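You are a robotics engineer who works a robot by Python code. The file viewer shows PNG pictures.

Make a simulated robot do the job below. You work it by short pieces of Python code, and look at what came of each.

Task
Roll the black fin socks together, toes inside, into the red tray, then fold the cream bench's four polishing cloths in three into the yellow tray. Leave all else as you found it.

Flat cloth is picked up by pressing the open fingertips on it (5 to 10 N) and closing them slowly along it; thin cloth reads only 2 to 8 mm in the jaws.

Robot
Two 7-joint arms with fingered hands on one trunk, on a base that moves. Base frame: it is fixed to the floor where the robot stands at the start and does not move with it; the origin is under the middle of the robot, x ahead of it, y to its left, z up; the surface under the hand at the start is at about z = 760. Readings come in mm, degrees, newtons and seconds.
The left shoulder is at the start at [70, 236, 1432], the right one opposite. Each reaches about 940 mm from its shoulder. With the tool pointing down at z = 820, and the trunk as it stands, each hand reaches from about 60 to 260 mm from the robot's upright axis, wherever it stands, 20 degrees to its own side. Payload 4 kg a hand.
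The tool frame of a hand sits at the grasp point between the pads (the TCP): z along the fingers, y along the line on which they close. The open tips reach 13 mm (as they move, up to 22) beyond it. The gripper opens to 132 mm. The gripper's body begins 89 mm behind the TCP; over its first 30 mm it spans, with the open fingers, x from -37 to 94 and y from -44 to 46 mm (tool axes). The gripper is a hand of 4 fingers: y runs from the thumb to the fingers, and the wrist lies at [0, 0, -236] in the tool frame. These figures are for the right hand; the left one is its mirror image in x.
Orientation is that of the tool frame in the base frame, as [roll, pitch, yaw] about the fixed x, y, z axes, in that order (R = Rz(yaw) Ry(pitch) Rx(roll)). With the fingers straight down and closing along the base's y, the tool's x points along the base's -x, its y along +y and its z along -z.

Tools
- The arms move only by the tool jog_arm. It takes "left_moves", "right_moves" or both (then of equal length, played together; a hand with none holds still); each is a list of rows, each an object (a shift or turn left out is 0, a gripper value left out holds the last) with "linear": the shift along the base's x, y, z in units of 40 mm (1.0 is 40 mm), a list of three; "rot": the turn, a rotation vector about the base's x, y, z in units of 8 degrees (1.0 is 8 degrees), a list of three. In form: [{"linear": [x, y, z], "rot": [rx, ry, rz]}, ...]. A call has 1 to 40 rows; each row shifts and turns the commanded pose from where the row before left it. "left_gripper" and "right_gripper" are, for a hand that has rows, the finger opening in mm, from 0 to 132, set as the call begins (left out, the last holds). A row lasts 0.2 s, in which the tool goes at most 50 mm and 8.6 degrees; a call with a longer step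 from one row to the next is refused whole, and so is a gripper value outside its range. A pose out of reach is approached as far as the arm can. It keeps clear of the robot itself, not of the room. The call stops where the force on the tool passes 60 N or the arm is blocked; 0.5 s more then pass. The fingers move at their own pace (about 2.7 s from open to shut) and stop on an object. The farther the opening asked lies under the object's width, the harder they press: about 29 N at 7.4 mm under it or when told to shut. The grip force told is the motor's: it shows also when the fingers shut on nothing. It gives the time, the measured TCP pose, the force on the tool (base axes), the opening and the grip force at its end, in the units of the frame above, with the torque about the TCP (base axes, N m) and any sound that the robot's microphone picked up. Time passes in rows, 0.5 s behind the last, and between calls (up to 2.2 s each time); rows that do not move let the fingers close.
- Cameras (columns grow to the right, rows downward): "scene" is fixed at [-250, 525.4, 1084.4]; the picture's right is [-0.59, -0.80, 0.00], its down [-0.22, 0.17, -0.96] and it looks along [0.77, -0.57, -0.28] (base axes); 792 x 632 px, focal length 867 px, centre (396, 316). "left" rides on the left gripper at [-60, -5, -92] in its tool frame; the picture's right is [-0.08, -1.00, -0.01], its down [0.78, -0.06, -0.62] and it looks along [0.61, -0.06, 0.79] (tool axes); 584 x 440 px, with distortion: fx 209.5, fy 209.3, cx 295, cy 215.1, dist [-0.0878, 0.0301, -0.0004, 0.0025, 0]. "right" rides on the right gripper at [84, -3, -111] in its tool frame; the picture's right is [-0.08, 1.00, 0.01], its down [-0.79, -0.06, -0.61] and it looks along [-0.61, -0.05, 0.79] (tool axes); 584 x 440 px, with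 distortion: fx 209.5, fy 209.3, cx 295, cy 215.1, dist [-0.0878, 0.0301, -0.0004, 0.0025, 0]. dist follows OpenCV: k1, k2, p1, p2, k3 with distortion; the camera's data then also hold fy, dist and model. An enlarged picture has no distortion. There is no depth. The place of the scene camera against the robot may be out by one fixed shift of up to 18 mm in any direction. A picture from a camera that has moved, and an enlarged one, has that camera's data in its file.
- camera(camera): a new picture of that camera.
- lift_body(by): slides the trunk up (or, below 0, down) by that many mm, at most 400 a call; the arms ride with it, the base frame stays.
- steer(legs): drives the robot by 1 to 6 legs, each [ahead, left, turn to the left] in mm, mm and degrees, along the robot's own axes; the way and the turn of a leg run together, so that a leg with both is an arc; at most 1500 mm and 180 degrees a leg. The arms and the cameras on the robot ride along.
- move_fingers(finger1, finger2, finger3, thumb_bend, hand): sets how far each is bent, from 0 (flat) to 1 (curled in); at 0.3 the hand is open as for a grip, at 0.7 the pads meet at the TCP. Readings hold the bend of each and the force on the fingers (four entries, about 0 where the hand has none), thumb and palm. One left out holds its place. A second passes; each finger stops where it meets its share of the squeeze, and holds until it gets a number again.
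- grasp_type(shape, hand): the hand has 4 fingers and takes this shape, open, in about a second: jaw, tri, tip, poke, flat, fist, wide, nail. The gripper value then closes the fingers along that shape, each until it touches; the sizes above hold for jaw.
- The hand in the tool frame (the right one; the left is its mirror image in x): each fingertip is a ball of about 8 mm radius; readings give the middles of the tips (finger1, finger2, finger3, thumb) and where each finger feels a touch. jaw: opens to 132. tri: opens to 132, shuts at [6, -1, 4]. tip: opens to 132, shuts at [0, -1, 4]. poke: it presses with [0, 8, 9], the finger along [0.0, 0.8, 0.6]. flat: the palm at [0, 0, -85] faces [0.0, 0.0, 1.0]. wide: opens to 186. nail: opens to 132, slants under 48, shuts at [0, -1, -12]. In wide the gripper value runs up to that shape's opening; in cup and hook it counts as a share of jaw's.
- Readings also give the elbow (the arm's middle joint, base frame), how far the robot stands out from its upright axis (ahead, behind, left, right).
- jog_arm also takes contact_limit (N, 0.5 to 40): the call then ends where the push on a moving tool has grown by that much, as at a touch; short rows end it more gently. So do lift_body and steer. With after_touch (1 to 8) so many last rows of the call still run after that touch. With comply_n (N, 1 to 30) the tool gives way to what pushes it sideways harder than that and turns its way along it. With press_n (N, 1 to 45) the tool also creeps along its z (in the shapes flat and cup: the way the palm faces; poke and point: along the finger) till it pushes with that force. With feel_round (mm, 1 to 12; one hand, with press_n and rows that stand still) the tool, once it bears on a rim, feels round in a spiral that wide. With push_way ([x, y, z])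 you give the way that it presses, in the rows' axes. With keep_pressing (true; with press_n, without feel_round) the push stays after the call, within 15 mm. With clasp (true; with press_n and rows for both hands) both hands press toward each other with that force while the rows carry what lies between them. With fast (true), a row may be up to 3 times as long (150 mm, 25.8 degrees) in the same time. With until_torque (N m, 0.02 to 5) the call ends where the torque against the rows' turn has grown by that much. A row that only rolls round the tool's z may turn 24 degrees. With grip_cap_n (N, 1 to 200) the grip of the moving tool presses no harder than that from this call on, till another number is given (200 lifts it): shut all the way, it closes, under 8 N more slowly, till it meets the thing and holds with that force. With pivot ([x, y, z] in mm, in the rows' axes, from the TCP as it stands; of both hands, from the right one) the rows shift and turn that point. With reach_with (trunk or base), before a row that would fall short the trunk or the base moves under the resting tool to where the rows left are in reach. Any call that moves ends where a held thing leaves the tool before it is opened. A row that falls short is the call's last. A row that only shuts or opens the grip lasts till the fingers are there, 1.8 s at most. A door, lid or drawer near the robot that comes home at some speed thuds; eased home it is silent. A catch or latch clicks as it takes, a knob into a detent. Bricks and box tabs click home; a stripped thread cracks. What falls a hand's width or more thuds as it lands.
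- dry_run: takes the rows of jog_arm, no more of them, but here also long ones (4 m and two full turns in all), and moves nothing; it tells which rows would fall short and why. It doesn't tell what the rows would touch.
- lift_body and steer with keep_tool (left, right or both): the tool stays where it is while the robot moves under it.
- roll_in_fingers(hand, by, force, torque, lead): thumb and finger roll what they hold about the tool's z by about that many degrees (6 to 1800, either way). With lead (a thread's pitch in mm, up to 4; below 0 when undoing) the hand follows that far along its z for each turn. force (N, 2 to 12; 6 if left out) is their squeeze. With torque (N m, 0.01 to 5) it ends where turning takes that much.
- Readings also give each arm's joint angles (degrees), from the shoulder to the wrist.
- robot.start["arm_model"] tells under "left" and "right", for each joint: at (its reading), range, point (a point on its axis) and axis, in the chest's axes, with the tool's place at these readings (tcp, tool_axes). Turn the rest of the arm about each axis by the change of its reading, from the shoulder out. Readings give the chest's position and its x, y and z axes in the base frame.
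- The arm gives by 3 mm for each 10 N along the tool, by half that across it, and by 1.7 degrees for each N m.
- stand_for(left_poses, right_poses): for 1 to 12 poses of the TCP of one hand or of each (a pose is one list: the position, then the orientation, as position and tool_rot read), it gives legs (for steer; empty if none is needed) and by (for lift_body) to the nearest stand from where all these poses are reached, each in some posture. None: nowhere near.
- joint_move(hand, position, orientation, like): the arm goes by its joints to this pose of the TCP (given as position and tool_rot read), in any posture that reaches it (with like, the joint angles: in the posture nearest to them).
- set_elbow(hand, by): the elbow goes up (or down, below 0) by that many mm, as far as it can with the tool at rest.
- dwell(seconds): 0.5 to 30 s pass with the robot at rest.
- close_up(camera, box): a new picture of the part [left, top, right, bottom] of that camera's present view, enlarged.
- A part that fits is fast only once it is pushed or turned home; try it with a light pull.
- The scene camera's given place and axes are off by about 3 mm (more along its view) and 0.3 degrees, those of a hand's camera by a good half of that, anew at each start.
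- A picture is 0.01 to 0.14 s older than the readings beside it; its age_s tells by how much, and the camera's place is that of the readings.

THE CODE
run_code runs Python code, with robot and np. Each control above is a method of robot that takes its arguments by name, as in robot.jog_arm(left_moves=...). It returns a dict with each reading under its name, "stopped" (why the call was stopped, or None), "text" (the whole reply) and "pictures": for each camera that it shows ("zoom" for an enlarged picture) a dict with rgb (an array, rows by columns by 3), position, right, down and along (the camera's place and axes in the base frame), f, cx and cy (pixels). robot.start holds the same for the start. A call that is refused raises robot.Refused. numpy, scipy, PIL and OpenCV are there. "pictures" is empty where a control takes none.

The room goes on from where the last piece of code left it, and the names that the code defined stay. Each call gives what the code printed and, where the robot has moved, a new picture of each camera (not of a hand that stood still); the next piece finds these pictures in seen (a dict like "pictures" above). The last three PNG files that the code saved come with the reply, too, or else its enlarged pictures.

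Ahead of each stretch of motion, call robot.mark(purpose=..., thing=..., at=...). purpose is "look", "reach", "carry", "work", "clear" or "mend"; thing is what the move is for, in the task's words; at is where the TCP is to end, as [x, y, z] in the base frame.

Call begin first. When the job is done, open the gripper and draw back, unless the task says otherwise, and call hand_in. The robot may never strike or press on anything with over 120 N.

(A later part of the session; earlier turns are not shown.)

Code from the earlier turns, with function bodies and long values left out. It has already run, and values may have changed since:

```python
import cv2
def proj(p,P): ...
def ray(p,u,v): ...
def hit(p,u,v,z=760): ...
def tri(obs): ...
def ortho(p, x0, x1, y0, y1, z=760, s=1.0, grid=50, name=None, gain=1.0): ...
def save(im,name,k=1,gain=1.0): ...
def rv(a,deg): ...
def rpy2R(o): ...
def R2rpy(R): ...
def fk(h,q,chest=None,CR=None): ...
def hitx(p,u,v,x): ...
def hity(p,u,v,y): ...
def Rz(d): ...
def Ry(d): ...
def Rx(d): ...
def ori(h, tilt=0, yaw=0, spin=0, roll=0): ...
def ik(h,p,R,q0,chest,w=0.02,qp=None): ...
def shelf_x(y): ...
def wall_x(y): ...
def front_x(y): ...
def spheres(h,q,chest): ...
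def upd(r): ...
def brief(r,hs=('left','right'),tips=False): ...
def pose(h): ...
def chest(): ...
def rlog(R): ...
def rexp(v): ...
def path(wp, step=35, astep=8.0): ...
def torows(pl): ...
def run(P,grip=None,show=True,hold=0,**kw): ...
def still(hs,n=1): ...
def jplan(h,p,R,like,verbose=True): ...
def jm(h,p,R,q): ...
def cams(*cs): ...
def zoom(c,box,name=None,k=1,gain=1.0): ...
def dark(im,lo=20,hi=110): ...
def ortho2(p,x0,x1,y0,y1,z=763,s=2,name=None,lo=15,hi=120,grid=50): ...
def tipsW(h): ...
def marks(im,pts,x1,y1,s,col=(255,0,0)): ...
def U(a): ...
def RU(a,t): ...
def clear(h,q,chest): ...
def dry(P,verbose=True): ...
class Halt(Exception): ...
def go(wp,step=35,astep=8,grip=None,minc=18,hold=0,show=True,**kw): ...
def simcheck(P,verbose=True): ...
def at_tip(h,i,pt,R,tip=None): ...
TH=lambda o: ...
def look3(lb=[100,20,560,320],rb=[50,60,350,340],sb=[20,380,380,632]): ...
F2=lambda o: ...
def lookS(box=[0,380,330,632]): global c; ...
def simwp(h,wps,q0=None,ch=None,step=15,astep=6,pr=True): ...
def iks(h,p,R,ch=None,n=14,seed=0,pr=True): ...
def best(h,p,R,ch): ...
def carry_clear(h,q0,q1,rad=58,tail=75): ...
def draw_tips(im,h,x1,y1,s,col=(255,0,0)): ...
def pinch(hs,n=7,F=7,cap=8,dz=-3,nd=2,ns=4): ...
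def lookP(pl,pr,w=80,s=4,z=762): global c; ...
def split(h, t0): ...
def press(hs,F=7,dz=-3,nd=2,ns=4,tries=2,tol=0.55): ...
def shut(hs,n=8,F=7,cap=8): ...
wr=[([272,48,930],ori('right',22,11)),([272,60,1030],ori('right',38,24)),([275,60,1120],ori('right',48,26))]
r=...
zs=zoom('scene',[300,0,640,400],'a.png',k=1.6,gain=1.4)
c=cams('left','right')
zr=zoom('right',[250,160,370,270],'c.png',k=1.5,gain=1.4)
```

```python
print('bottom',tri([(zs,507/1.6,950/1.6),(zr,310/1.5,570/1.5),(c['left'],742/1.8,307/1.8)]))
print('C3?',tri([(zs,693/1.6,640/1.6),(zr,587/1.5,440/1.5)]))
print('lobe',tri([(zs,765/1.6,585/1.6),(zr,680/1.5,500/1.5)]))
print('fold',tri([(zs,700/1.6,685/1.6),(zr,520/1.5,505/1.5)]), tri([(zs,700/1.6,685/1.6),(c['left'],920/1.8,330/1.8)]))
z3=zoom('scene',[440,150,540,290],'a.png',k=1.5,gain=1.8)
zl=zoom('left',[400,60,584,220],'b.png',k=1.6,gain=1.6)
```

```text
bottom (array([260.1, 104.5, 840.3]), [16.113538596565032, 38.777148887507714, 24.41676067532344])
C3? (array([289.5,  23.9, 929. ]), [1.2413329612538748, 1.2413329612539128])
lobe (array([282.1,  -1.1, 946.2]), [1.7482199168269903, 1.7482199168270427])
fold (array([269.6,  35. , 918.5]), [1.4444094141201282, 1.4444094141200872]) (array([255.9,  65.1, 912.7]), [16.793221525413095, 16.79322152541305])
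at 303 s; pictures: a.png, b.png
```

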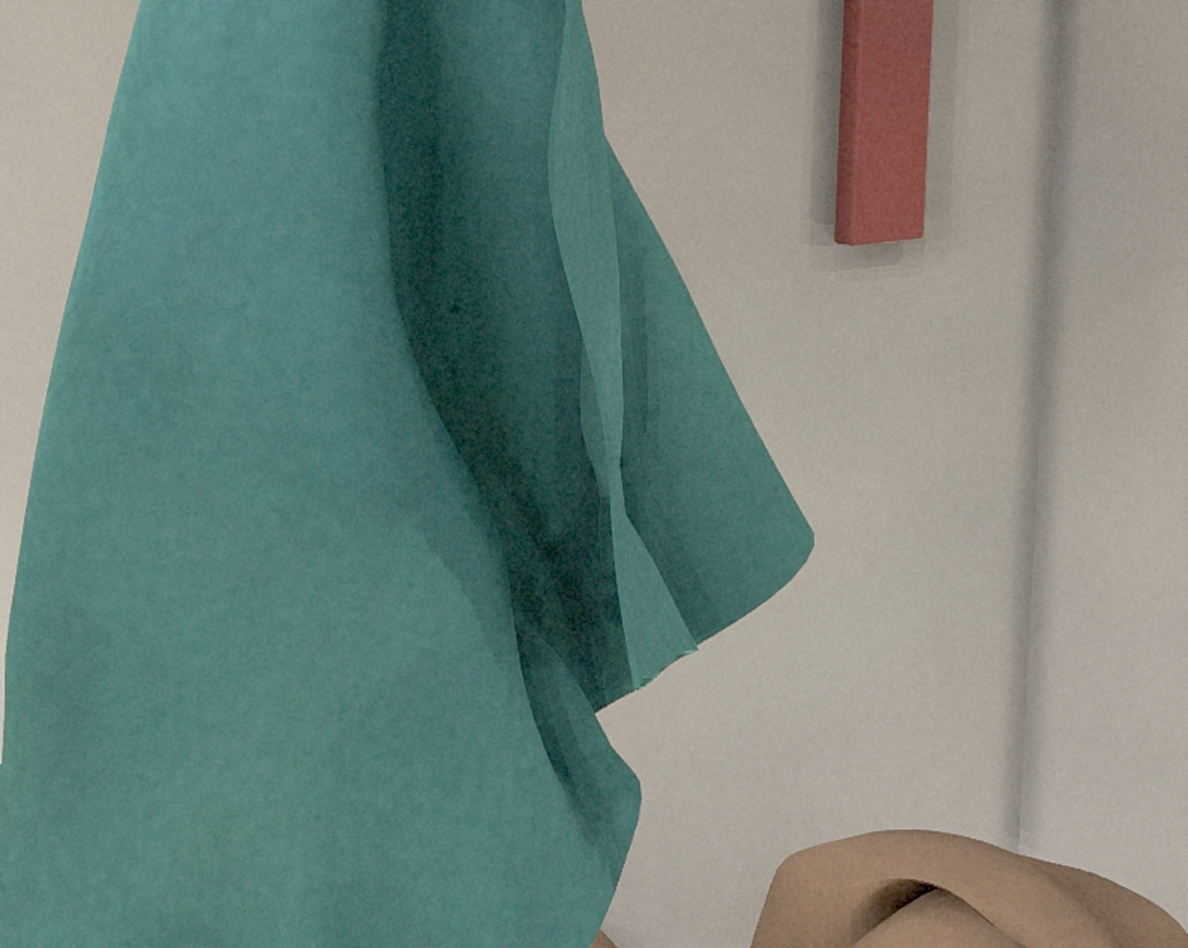

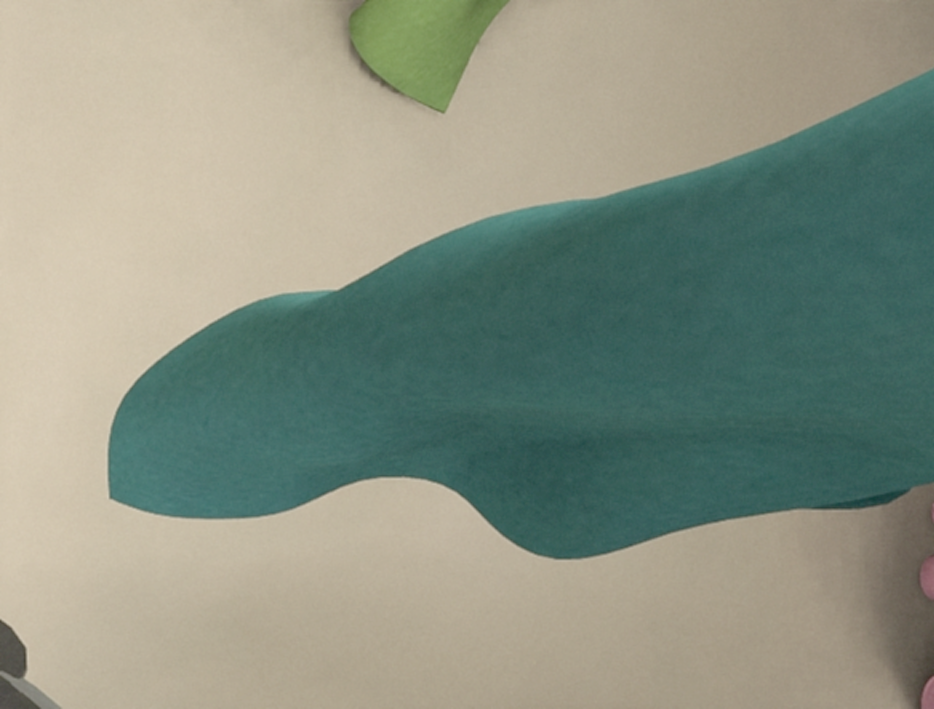

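```python
zs=zoom('scene',[300,0,640,400],'a.png',k=1.6,gain=1.6)
c=cams('left','right'); save(c['left']['rgb'],'b.png',k=1.8,gain=1.3)
zr=zoom('right',[250,160,370,270],'c.png',k=1.5,gain=1.4)
print(zs.get('age_s'),c['left'].get('age_s'))
```

```text
0.043 0.044
at 303 s; pictures: a.png, b.png, c.png
```

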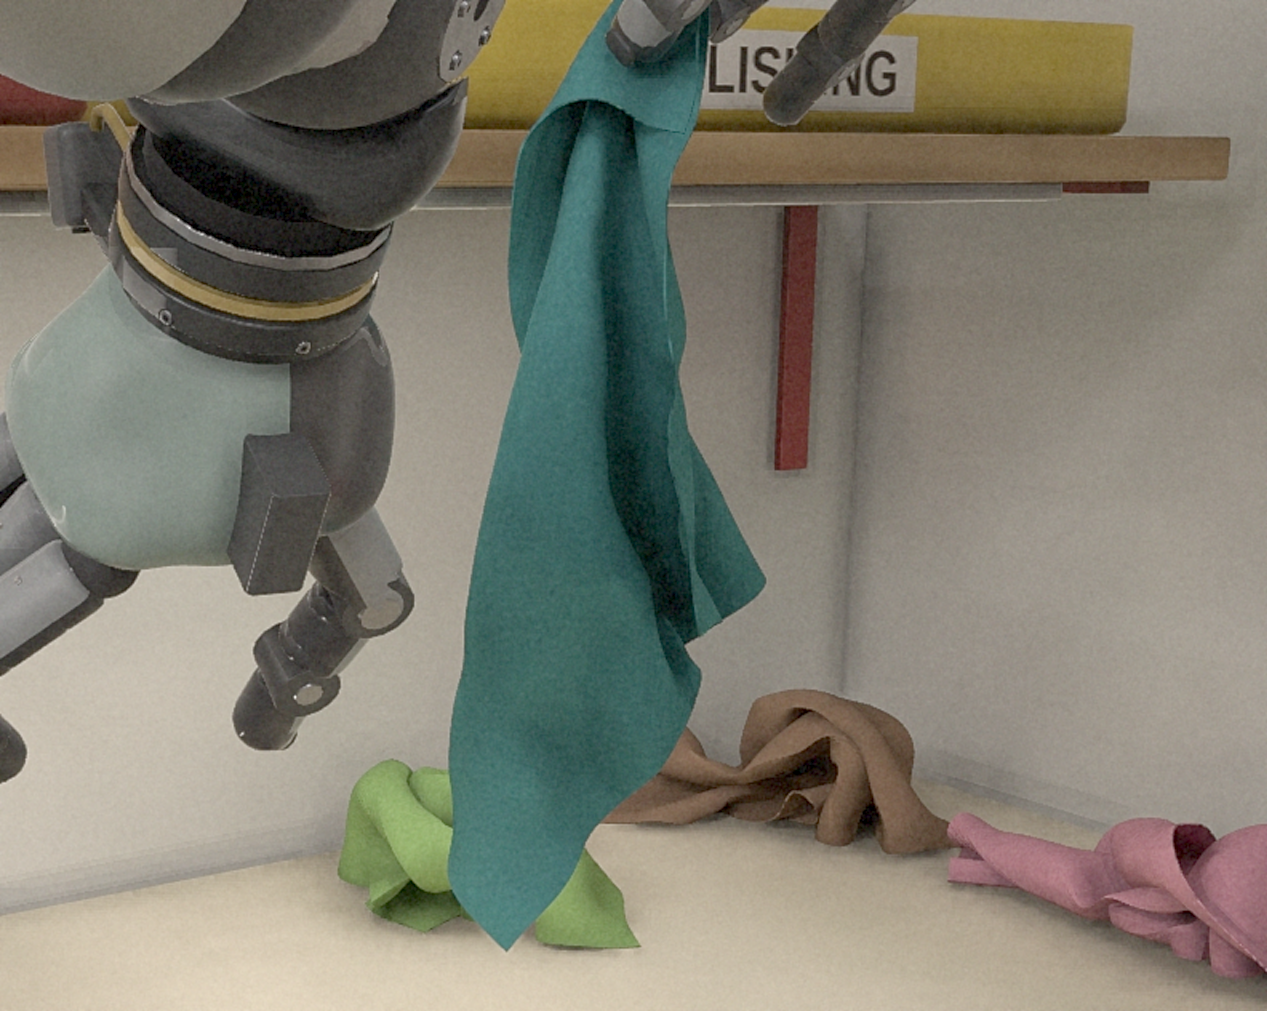

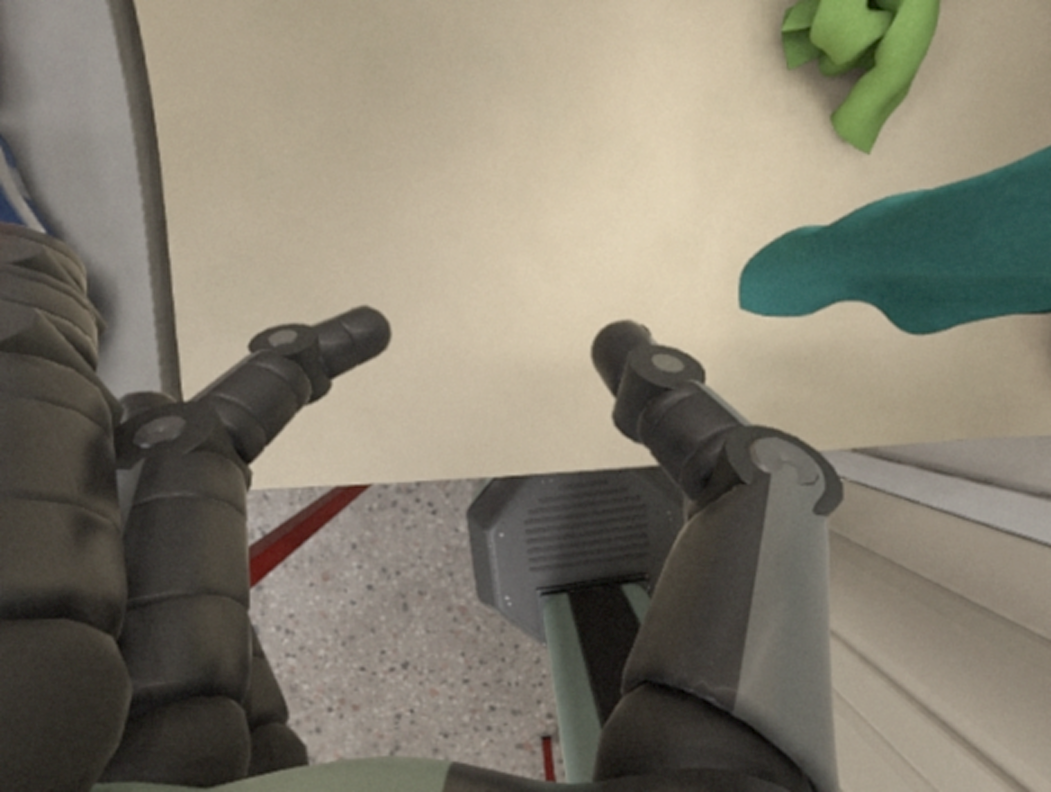

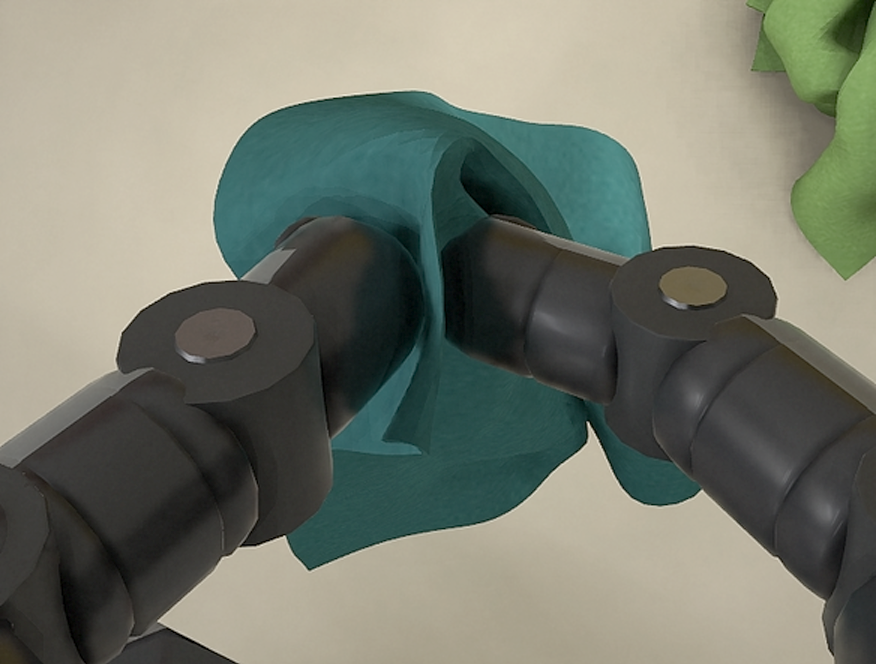

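```python
B=tri([(zs,507/1.6,950/1.6),(c['left'],742/1.8,307/1.8)]); print('bottom',B,proj(zr,B[0])*1.5)
def epi(pa,pts,pb,k=1.5,gain=1.4,name='c.png',rng=(300,1000),n=141,lab=14):
    im=cv2.resize(pb['rgb'],None,fx=k,fy=k,interpolation=cv2.INTER_CUBIC); im=(255*(im/255.)**(1/gain)).astype(np.uint8)
    cols=[(255,0,0),(255,255,0),(0,0,255),(255,0,255),(255,128,0),(255,255,255)]
    for i,(u_,v_) in enumerate(pts):
        d=ray(pa,u_,v_); X=pa['position']+np.linspace(*rng,n)[:,None]*d; uv=proj(pb,X)*k
        for j,(a_,x_) in enumerate(zip(uv,X)):
            if np.all(np.isfinite(a_)) and abs(a_).max()<5000: cv2.circle(im,(int(a_[0]),int(a_[1])),1,cols[i%6],-1)
    if name: save(im,name)
    return im
pts=[(507/1.6,950/1.6),(722/1.6,620/1.6),(765/1.6,585/1.6),(700/1.6,685/1.6),(685/1.6,131/1.6)]
im=epi(zs,pts,zr,name='c.png',rng=(600,850),n=126)
zl=zoom('left',[400,60,584,220]); im=epi(zs,pts,zl,name='b.png',rng=(600,850),n=126)
```

```text
bottom (array([282.8, 108.8, 836.4]), [1.7549990855981612, 1.7549990855981816]) [313.5 387.9]
at 303 s; pictures: c.png, b.png
```

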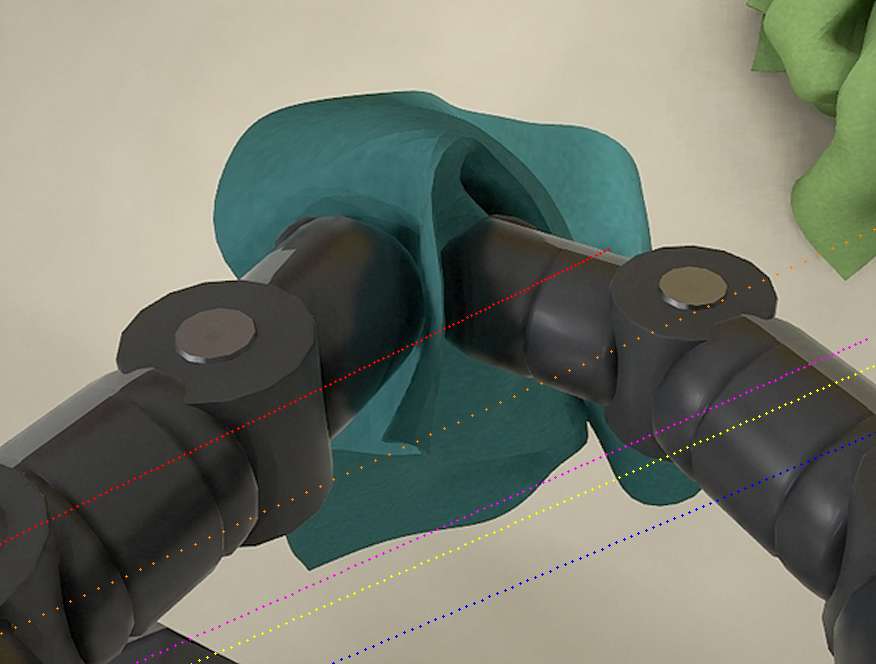

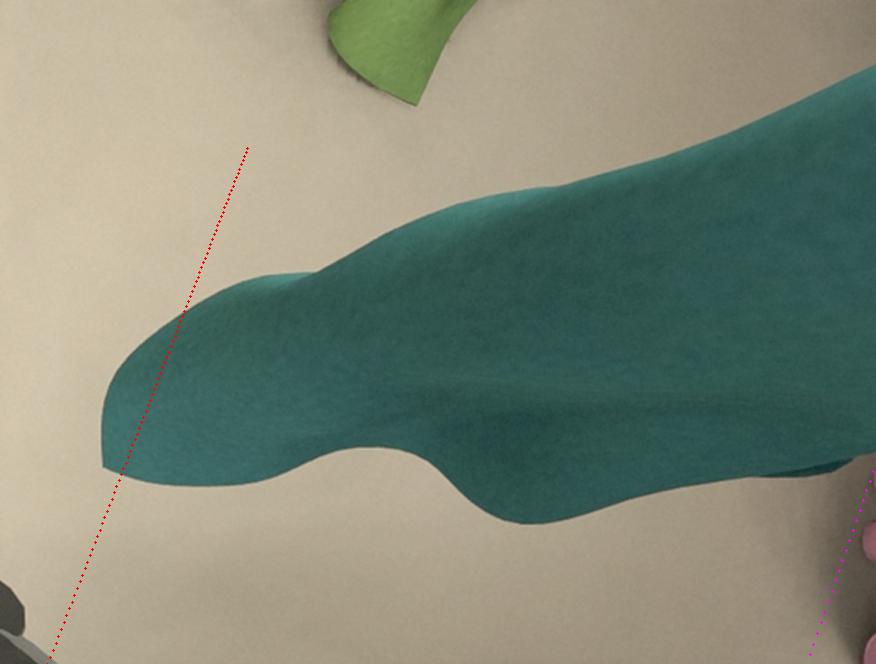

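```python
wr=[([278,-10,1075],ori('right',44,16)),([280,10,1015],ori('right',38,17)),([285,115,900],ori('right',27,28)),([292,215,792],ori('right',16,32))]
wl=[([262,290,925],ori('left',33,-8)),([255,330,920],ori('left',30,-4)),([250,375,910],ori('left',27,2)),([250,400,900],ori('left',25,5))]
simwp('right',wr,step=25); simwp('left',wl,step=25)
P=path({'right':wr,'left':wl},22,6); print(simcheck(P),dry(P))
```

```text
[ 278.  -10. 1075.] q [-23.   5. -11. 138.  -8. -71.  95.] err 0.0 (116, 'cam-tray') aa 186 elbow [-208. -137. 1122.]
[ 280.   10. 1015.] q [-18.  11. -21. 129.   2. -70.  95.] err 0.0 (80, 'cam-tray') aa 192 elbow [-180. -173. 1119.]
[285. 115. 900.] q [ -6.   6. -34. 104.   3. -69.  93.] err 0.0 (50, 'cam-shelf') aa 83 elbow [-110. -133. 1105.]
[292. 215. 792.] q [  9.  -8. -42.  67.   6. -63.  95.] err 0.0 (61, 'cam-shelf') aa -4 elbow [ -24.  -46. 1120.]
[262. 290. 925.] q [ -2.  44. -46. 120.  -4. -62. 147.] err 0.0 (98, 'cam-shelf') aa 190 elbow [ -88.  583. 1189.]
[255. 330. 920.] q [ -7.  45. -36. 120. -16. -62. 156.] err 0.0 (103, 'cam-shelf') aa 219 elbow [-105.  591. 1195.]
[250. 375. 910.] q [-10.  46. -27. 118. -27. -61. 166.] err 0.0 (98, 'fore-scenecam') aa 248 elbow [-119.  595. 1199.]
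[250. 400. 900.] q [-11.  45. -22. 116. -34. -60. 171.] err 0.0 (95, 'fore-scenecam') aa 274 elbow [-122.  594. 1199.]
right rows 22 end q [  9.  -8. -42.  67.   6. -63.  94.] maxerr 0.0 min clear (51, 'cam-shelf', 13)
left rows 22 end q [-11.  45. -22. 116. -34. -60. 170.] maxerr 0.0 min clear (94, 'fore-scenecam', 21)
51 True
at 303 s; pictures: scene
```

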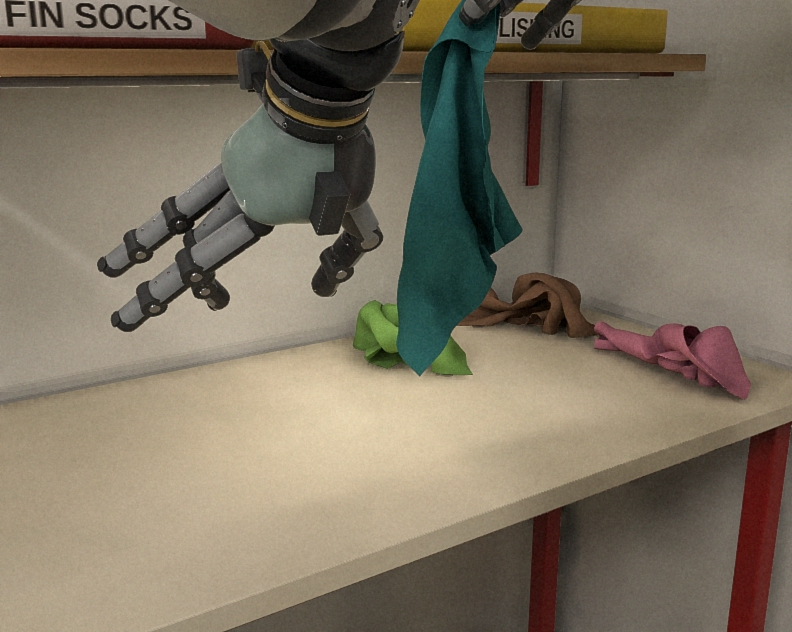

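```python
wl=[([262,290,925],ori('left',33,-12)),([255,325,920],ori('left',30,-14)),([250,360,910],ori('left',27,-14)),([250,385,900],ori('left',25,-14))]
robot.mark(purpose='work',thing='teal polishing cloth',at=[292,215,792])
r=go({'right':wr,'left':wl},step=22,astep=6,minc=15)
print(r['left_elbow'],r['right_elbow'])
c=cams('scene','left','right')
zs=zoom('scene',[230,280,620,560],'a.png',k=1.5,gain=1.4)
ortho(c['right'],150,450,-80,300,z=765,s=2.6,name='c.png',gain=1.3)
```

```text
right rows 22 end q [  9.  -8. -42.  67.   6. -63.  94.] maxerr 0.0 min clear (51, 'cam-shelf', 13)
left rows 22 end q [ -4.  54. -33. 115. -36. -47. 165.] maxerr 0.0 min clear (97, 'cam-shelf', 1)
right p [293.1, 213.8, 791.8] o [179.9, -16.1, 32.0] F [-0.3, 0.4, -0.3] open 8.7 g 8.1 q [10.0, -6.4, -43.5, 67.2, 2.6, -62.9, 99.6] ff [0.0, 0.0, 0.0, 0.0, 0.1, 0.0]
left p [250.8, 384.6, 901.2] o [-180.0, 24.9, 165.8] F [-0.5, 0.2, 0.5] open 59.5 g 0.2 q [-10.0, 48.3, -22.2, 115.2, -39.8, -49.2, 159.9] ff [0.0, 0.0, 0.0, 0.0, 0.1, 0.0]
t 309.0 chest [-168.2, 121.8, 1453.5] base [-168.6, 118.2, -0.2]
[-114.1, 606.0, 1213.0] [-19.0, -56.1, 1120.0]
at 309 s; pictures: scene, right, left, a.png, c.png
```

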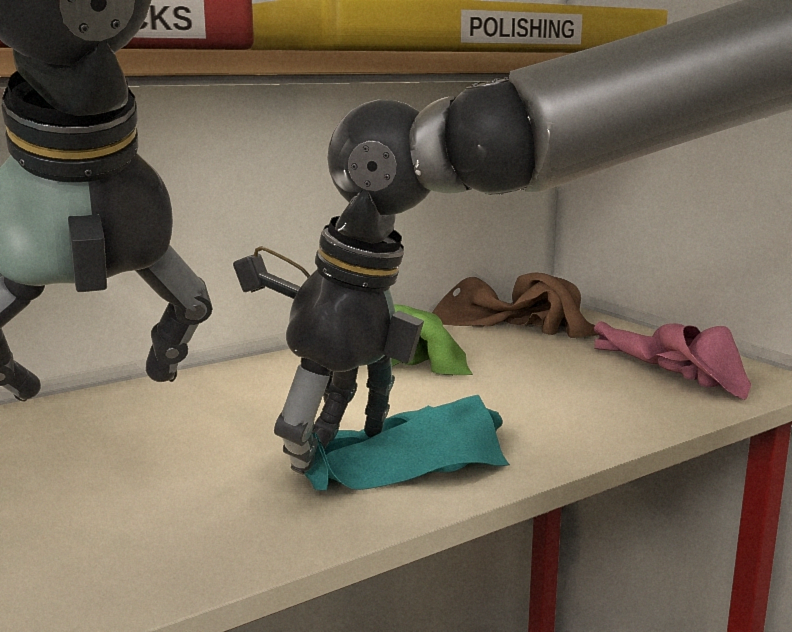

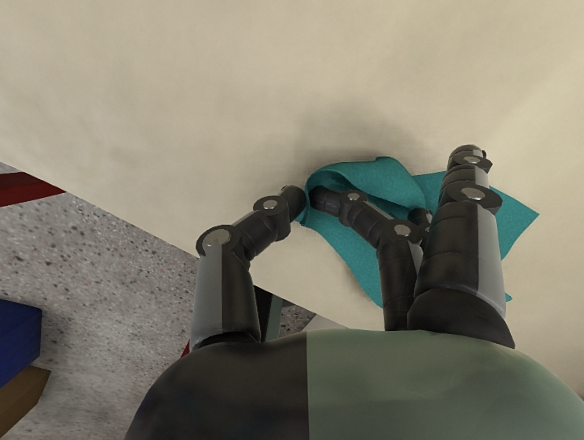

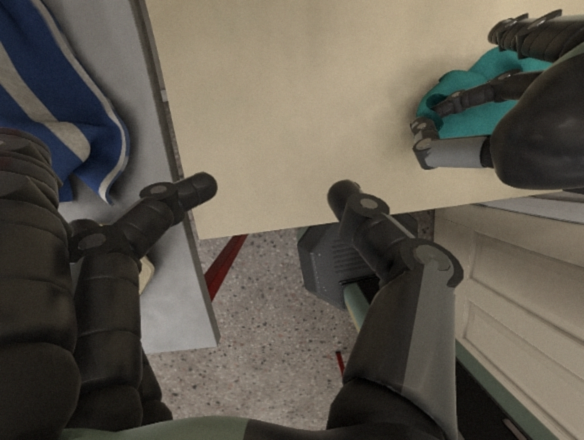

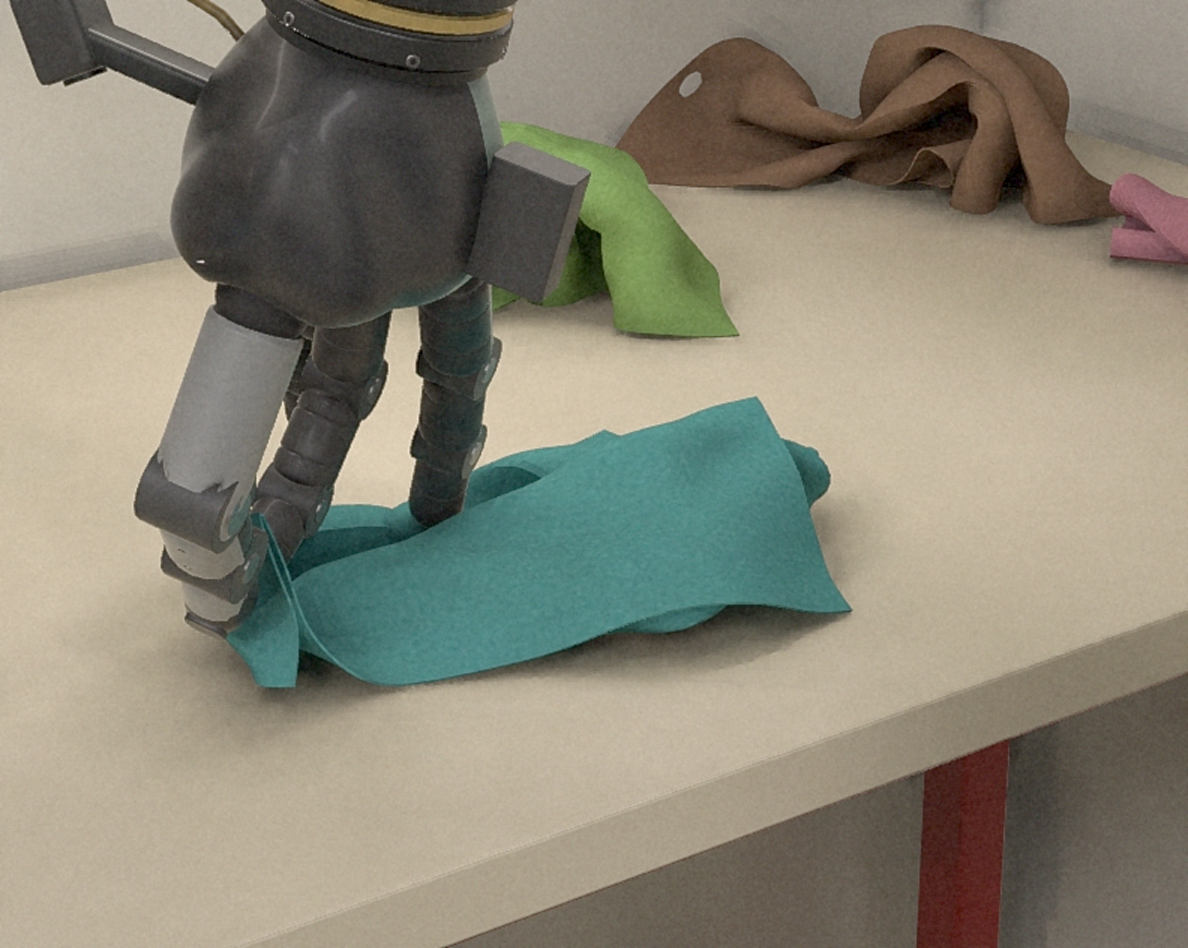

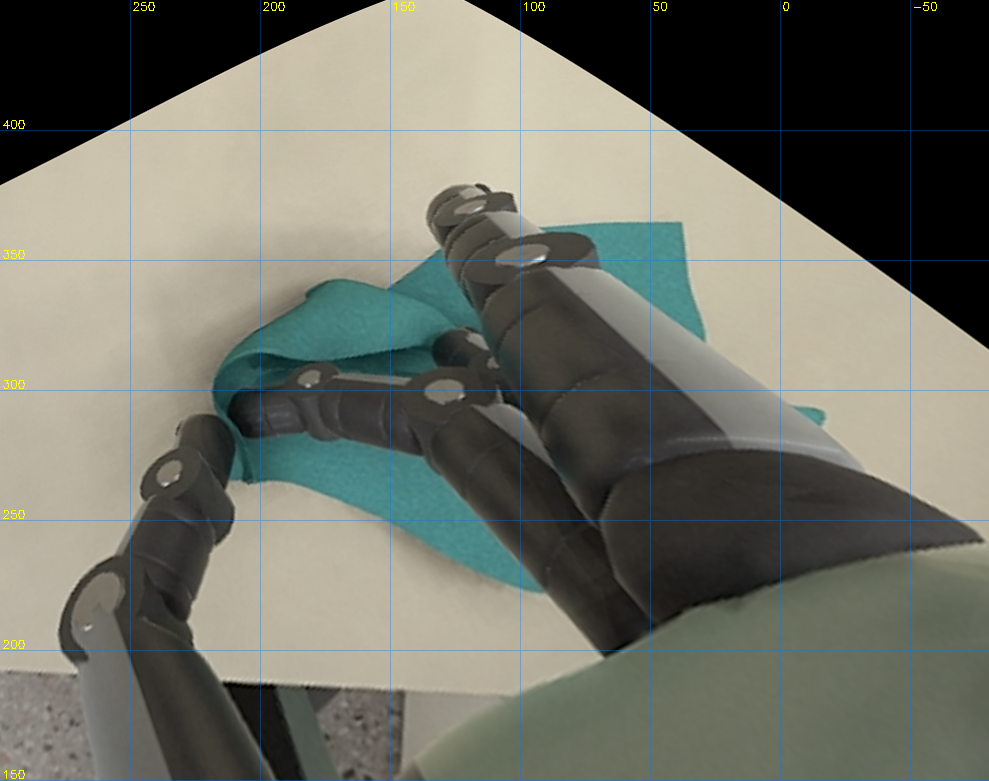

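```python
robot.mark(purpose='clear',thing='teal polishing cloth',at=[240,65,825])
r=go({'right':[([292,213,794],None),([291,211,800],None),([288,205,825],ori('right',14,28)),([242,68,828],ori('right',2,-12))]},step=[10,10,14,30],astep=8,minc=15,grip={'right':45})
print(r['right_elbow'])
c=cams('scene','right')
zs=zoom('scene',[230,280,620,560],'a.png',k=1.5,gain=1.4)
ortho(c['right'],170,420,-60,280,z=765,s=3,name='c.png',gain=1.3,grid=25)
```

```text
right rows 10 end q [ -1.   1. -33.  89.  20. -87. 115.] maxerr 0.0 min clear (89, 'wrist-shelf', 10)
right p [241.3, 67.6, 828.6] o [-179.9, -2.0, -12.1] F [0.2, -0.1, 0.1] open 43.9 g 0.0 q [-0.5, 0.6, -33.3, 89.4, 20.5, -86.8, 115.0] ff [0.1, 0.1, 0.1, 0.0, 0.0, 0.1]
t 311.4 chest [-168.7, 120.7, 1453.2] base [-168.6, 118.2, -0.2]
[-78.0, -103.0, 1106.0]
at 311 s; pictures: scene, right, a.png, c.png
```

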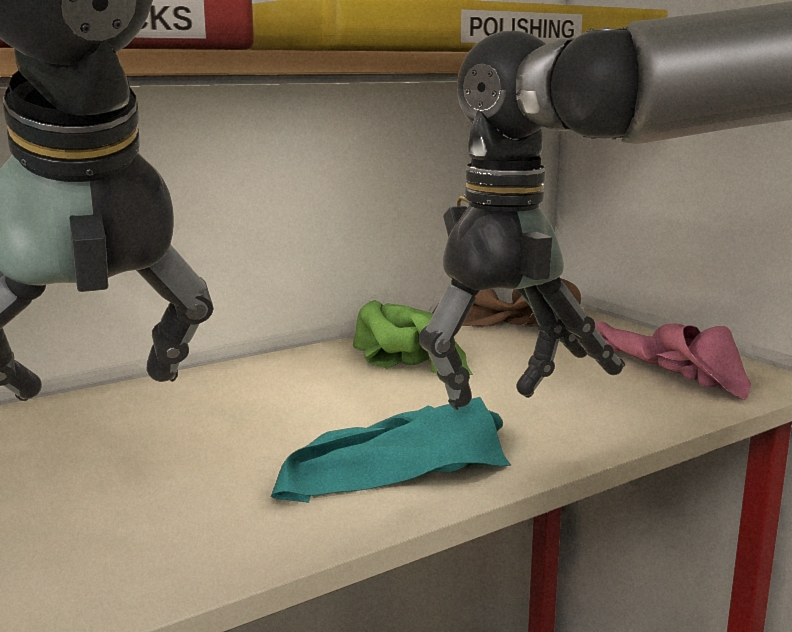

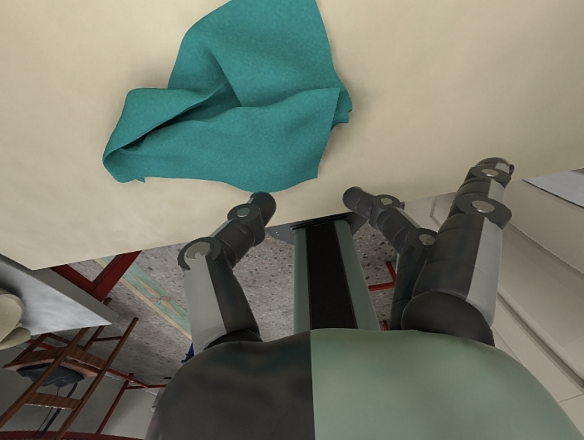

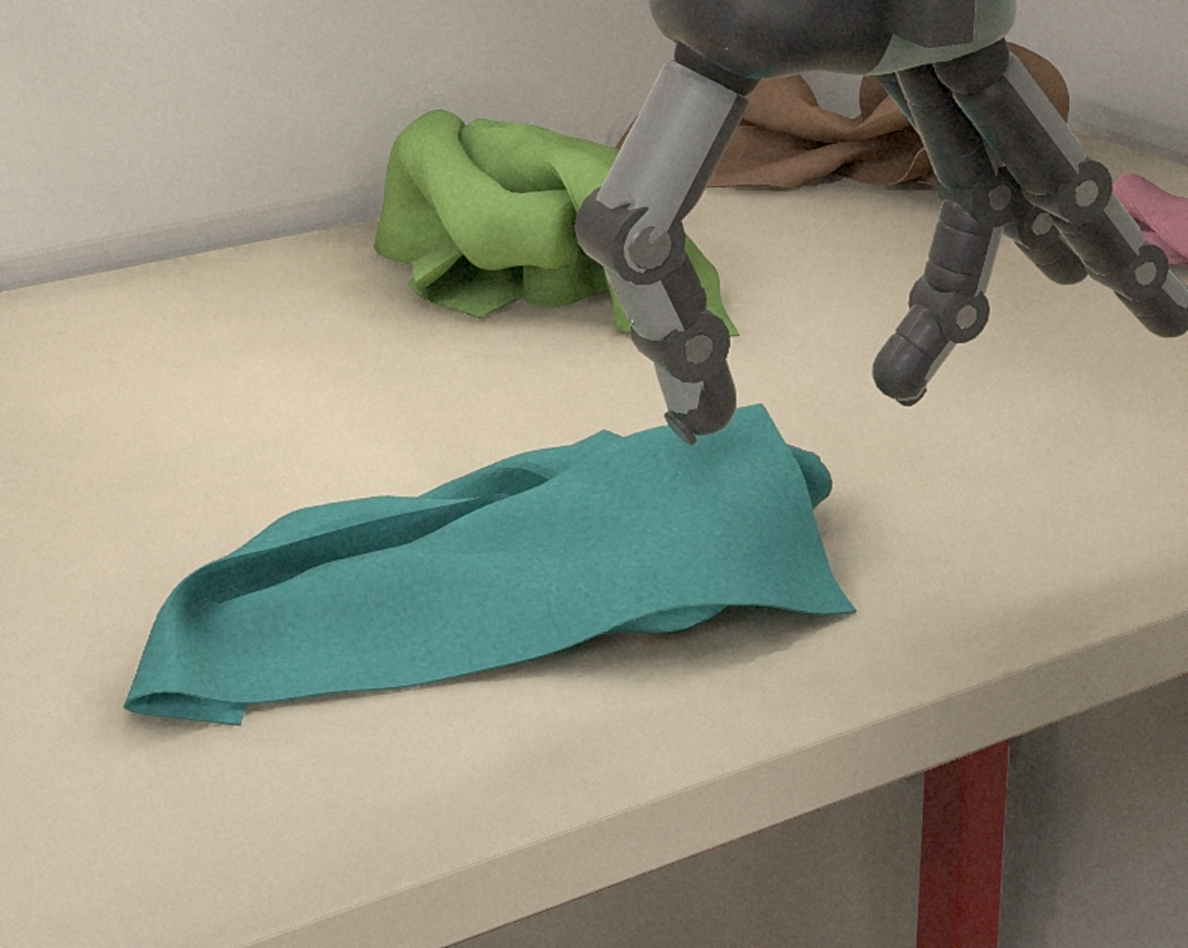

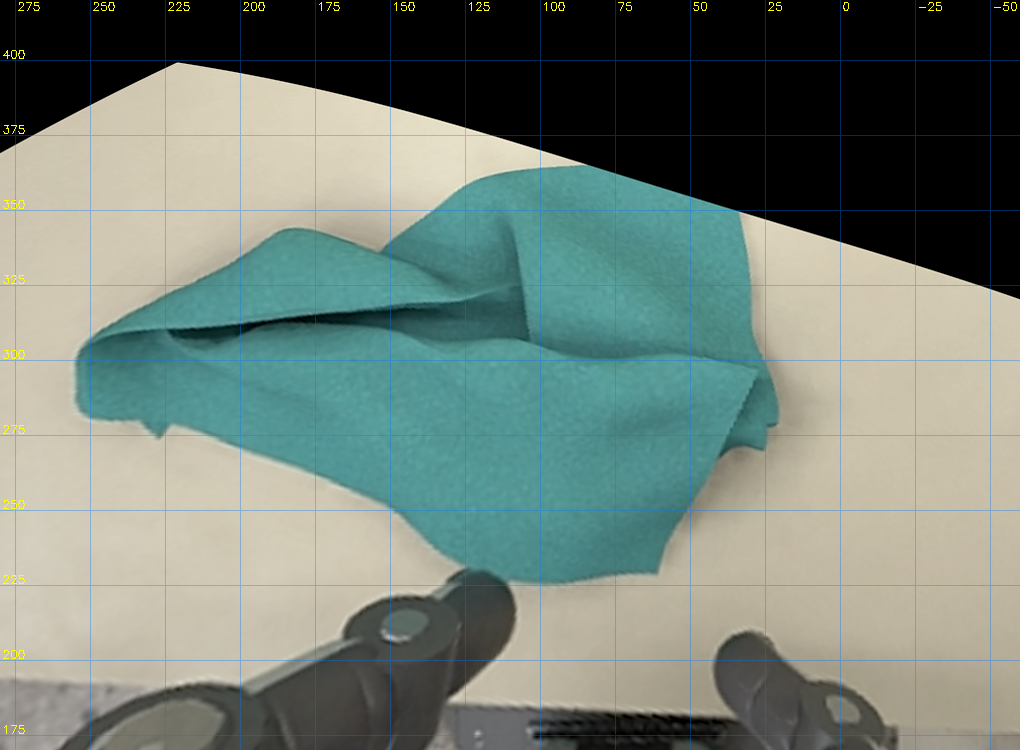

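```python
print('lobe',hit(zs,670/1.5,630/1.5,762),'C3',hit(zs,855/1.5,610/1.5,765),'flap',hit(zs,242/1.5,724/1.5,762),'fold',hit(zs,125/1.5,707/1.5,765))
Rl=ori('left',1,-12)
iks('left',[286,214,774],Rl,n=6)
q1=jplan('left',[286,218,822],Rl,[5,3,-38,85,20,-85,105])
```

```text
lobe [248.5 101.5 762. ] C3 [223.2  57.  765. ] flap [272.2 222.1 762. ] fold [292.6 244.1 765. ]
   [  4.  -9. -17.  72.  31. -75.  66.] (68, 'wrist-shelf') elb [ -44.  293. 1115.]
   [  4.  -5. -20.  73.  14. -77.  84.] (68, 'wrist-shelf') elb [ -46.  318. 1111.]
   [  4.  -4. -20.  74.  11. -78.  87.] (68, 'wrist-shelf') elb [ -46.  322. 1111.]
   [  4.  -4. -20.  74.  11. -78.  88.] (68, 'wrist-shelf') elb [ -45.  323. 1111.]
   [  6.   1. -21.  73. -15. -77. 114.] (68, 'wrist-shelf') elb [ -33.  352. 1111.]
   [ 11.   6. -26.  70. -38. -74. 140.] (68, 'wrist-shelf') elb [  -4.  379. 1119.]
left q [  2.7  -1.5 -21.   83.9   8.8 -86.   90.3] err 0.0 0.0 clear (50, 'wrist-shelf', np.float64(1.0)) tip zmin 809 arm-arm 63 mid [301.2 375.5 883. ] [320.7 352.  857.3] [313.5 301.  832.5]
at 311 s; pictures: none, as the robot has not moved
```

```python
robot.mark(purpose='reach',thing='teal polishing cloth',at=[286,214,774])
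r=jm('left',[286,218,822],Rl,q1)
r=go({'left':[([286,214,800],Rl)],'right':[([240,94,803],ori('right',0,-2))]},step=14,minc=15,grip={'left':42,'right':39})
lookP((290,215),(240,95))
```

```text
left p [286.1, 217.5, 822.0] o [180.0, 0.8, 168.1] F [-0.3, 0.2, 0.6] open 59.5 g 0.1 q [2.7, -1.6, -21.3, 84.1, 11.6, -86.2, 87.9] ff [0.1, 0.0, 0.0, 0.0, 0.1, 0.0]
t 313.9 chest [-168.2, 119.4, 1453.4] base [-168.6, 118.2, -0.2]
left rows 3 end q [  3.  -3. -21.  79.  11. -82.  88.] maxerr 0.0 min clear (50, 'wrist-shelf', 1)
right rows 3 end q [  1.  -3. -33.  81.  15. -84. 110.] maxerr 0.0 min clear (88, 'wrist-shelf', 2)
arm-arm 34 ('wrist', 'wrist', 3) start 63
left p [285.8, 213.6, 799.8] o [-179.8, 1.2, 168.1] F [0.0, 0.1, 0.5] open 44.2 g 2.5 q [2.9, -2.7, -20.6, 79.9, 11.2, -82.1, 87.7] ff [0.0, 0.1, 0.0, 0.1, 0.0, 0.0]
right p [239.5, 94.6, 802.3] o [-179.9, 0.0, -2.1] F [0.4, 0.0, 0.2] open 39.3 g 0.1 q [1.3, -2.9, -33.0, 81.4, 15.5, -83.7, 109.7] ff [0.0, 0.0, 0.1, 0.1, 0.0, 0.0]
t 315.0 chest [-168.2, 119.7, 1453.4] base [-168.6, 118.2, -0.2]
at 315 s; pictures: scene, right, left, c.png
```

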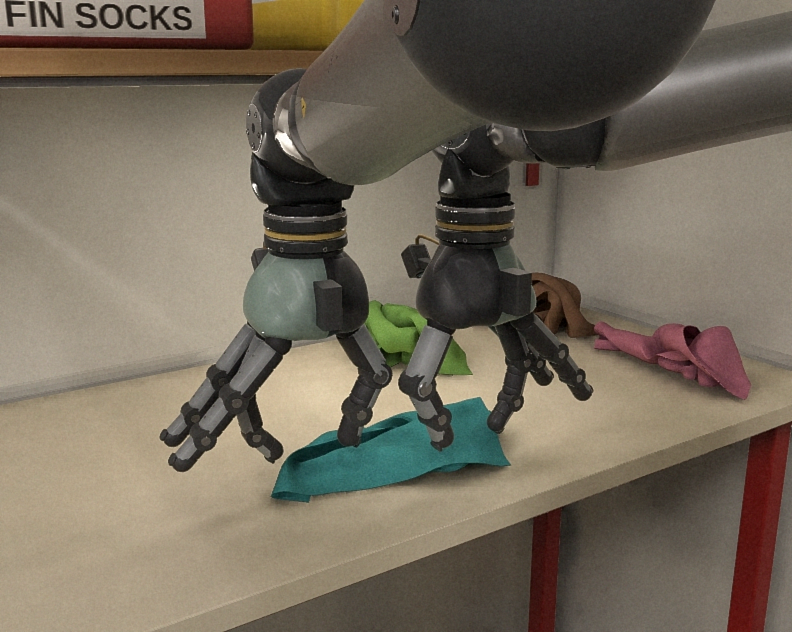

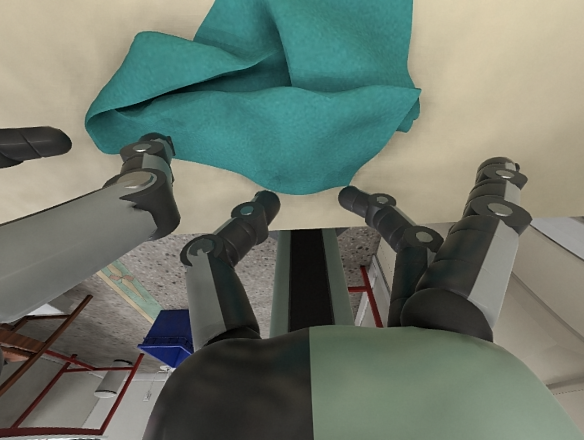

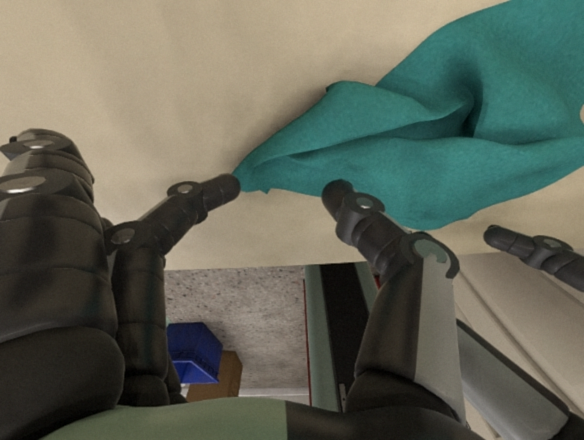

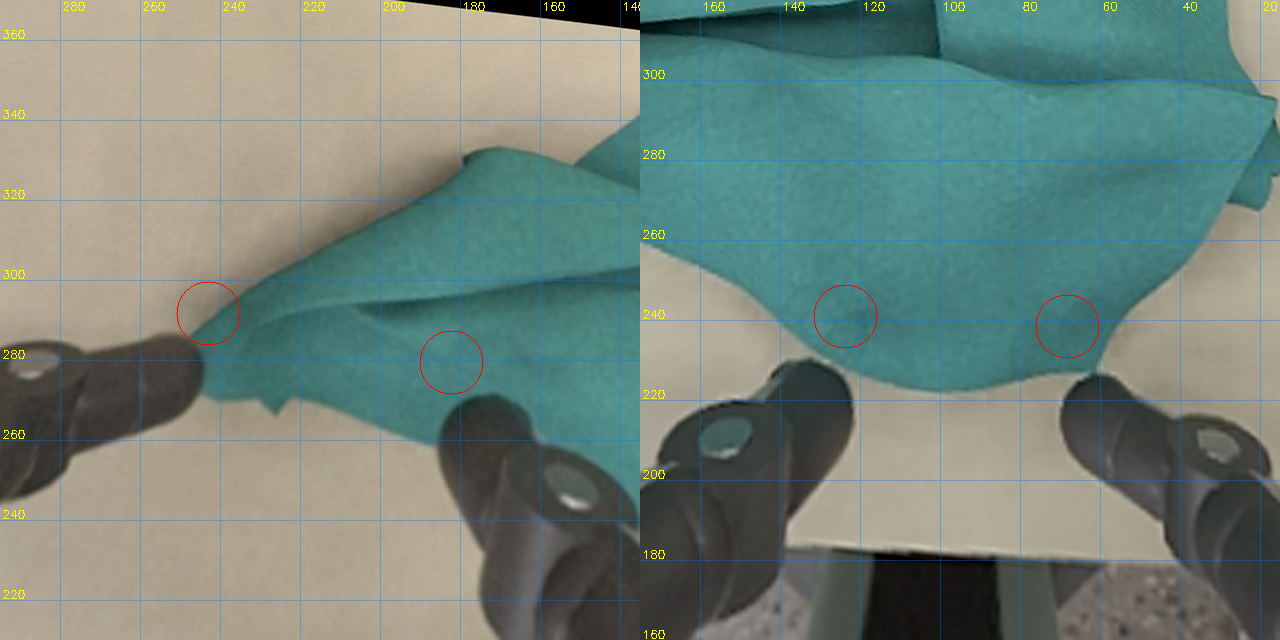

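```python
r=go({'left':[([276,209,781],ori('left',0,-8))],'right':[([241,93,782],ori('right',0,-2))]},step=12,minc=15,show=False)
r=press(['left','right'],tries=1)
r=shut(['left','right'],n=9,cap=8)
i0=zoom('left',[175,110,415,290])['rgb']; i1=zoom('right',[190,110,430,290])['rgb']
save(np.hstack([i0,i1]),'c.png',k=1.2,gain=1.3)
zs=zoom('scene',[250,340,550,540],'a.png',k=1.5,gain=1.4)
```

```text
left pressed [277.5, 208.9, 773.1] [-2.0, 1.0, 8.1] tipz [787.1 768.2 784.2 769. ] [0.0, 0.1, 0.1, 0.0, 0.0, 0.1] split -0.7 of 30
right pressed [241.4, 93.2, 775.7] [-1.2, -0.6, 7.1] tipz [786.9 771.2 787.3 771.8] [0.0, 0.1, 0.0, 0.0, 0.0, 0.0] split 5.4 of 28
left p [277.1, 208.0, 772.6] o [179.9, 0.0, 171.8] F [-0.3, 0.0, 5.0] open 15.1 g 0.1 q [3.6, -4.1, -20.8, 73.9, 13.3, -78.4, 89.8] ff [0.0, 0.1, 0.1, 0.0, 0.0, 0.0]
right p [242.2, 93.4, 775.8] o [-179.6, -0.1, -1.7] F [-0.2, -0.6, 9.1] open 12.0 g 2.8 q [1.9, -4.7, -30.6, 75.4, 14.3, -78.7, 108.3] ff [0.0, 0.0, 0.0, 0.0, 0.0, 0.0]
t 319.9 chest [-169.6, 119.4, 1453.6] base [-168.6, 118.2, -0.2]
at 321 s; pictures: scene, right, left, c.png, a.png
```

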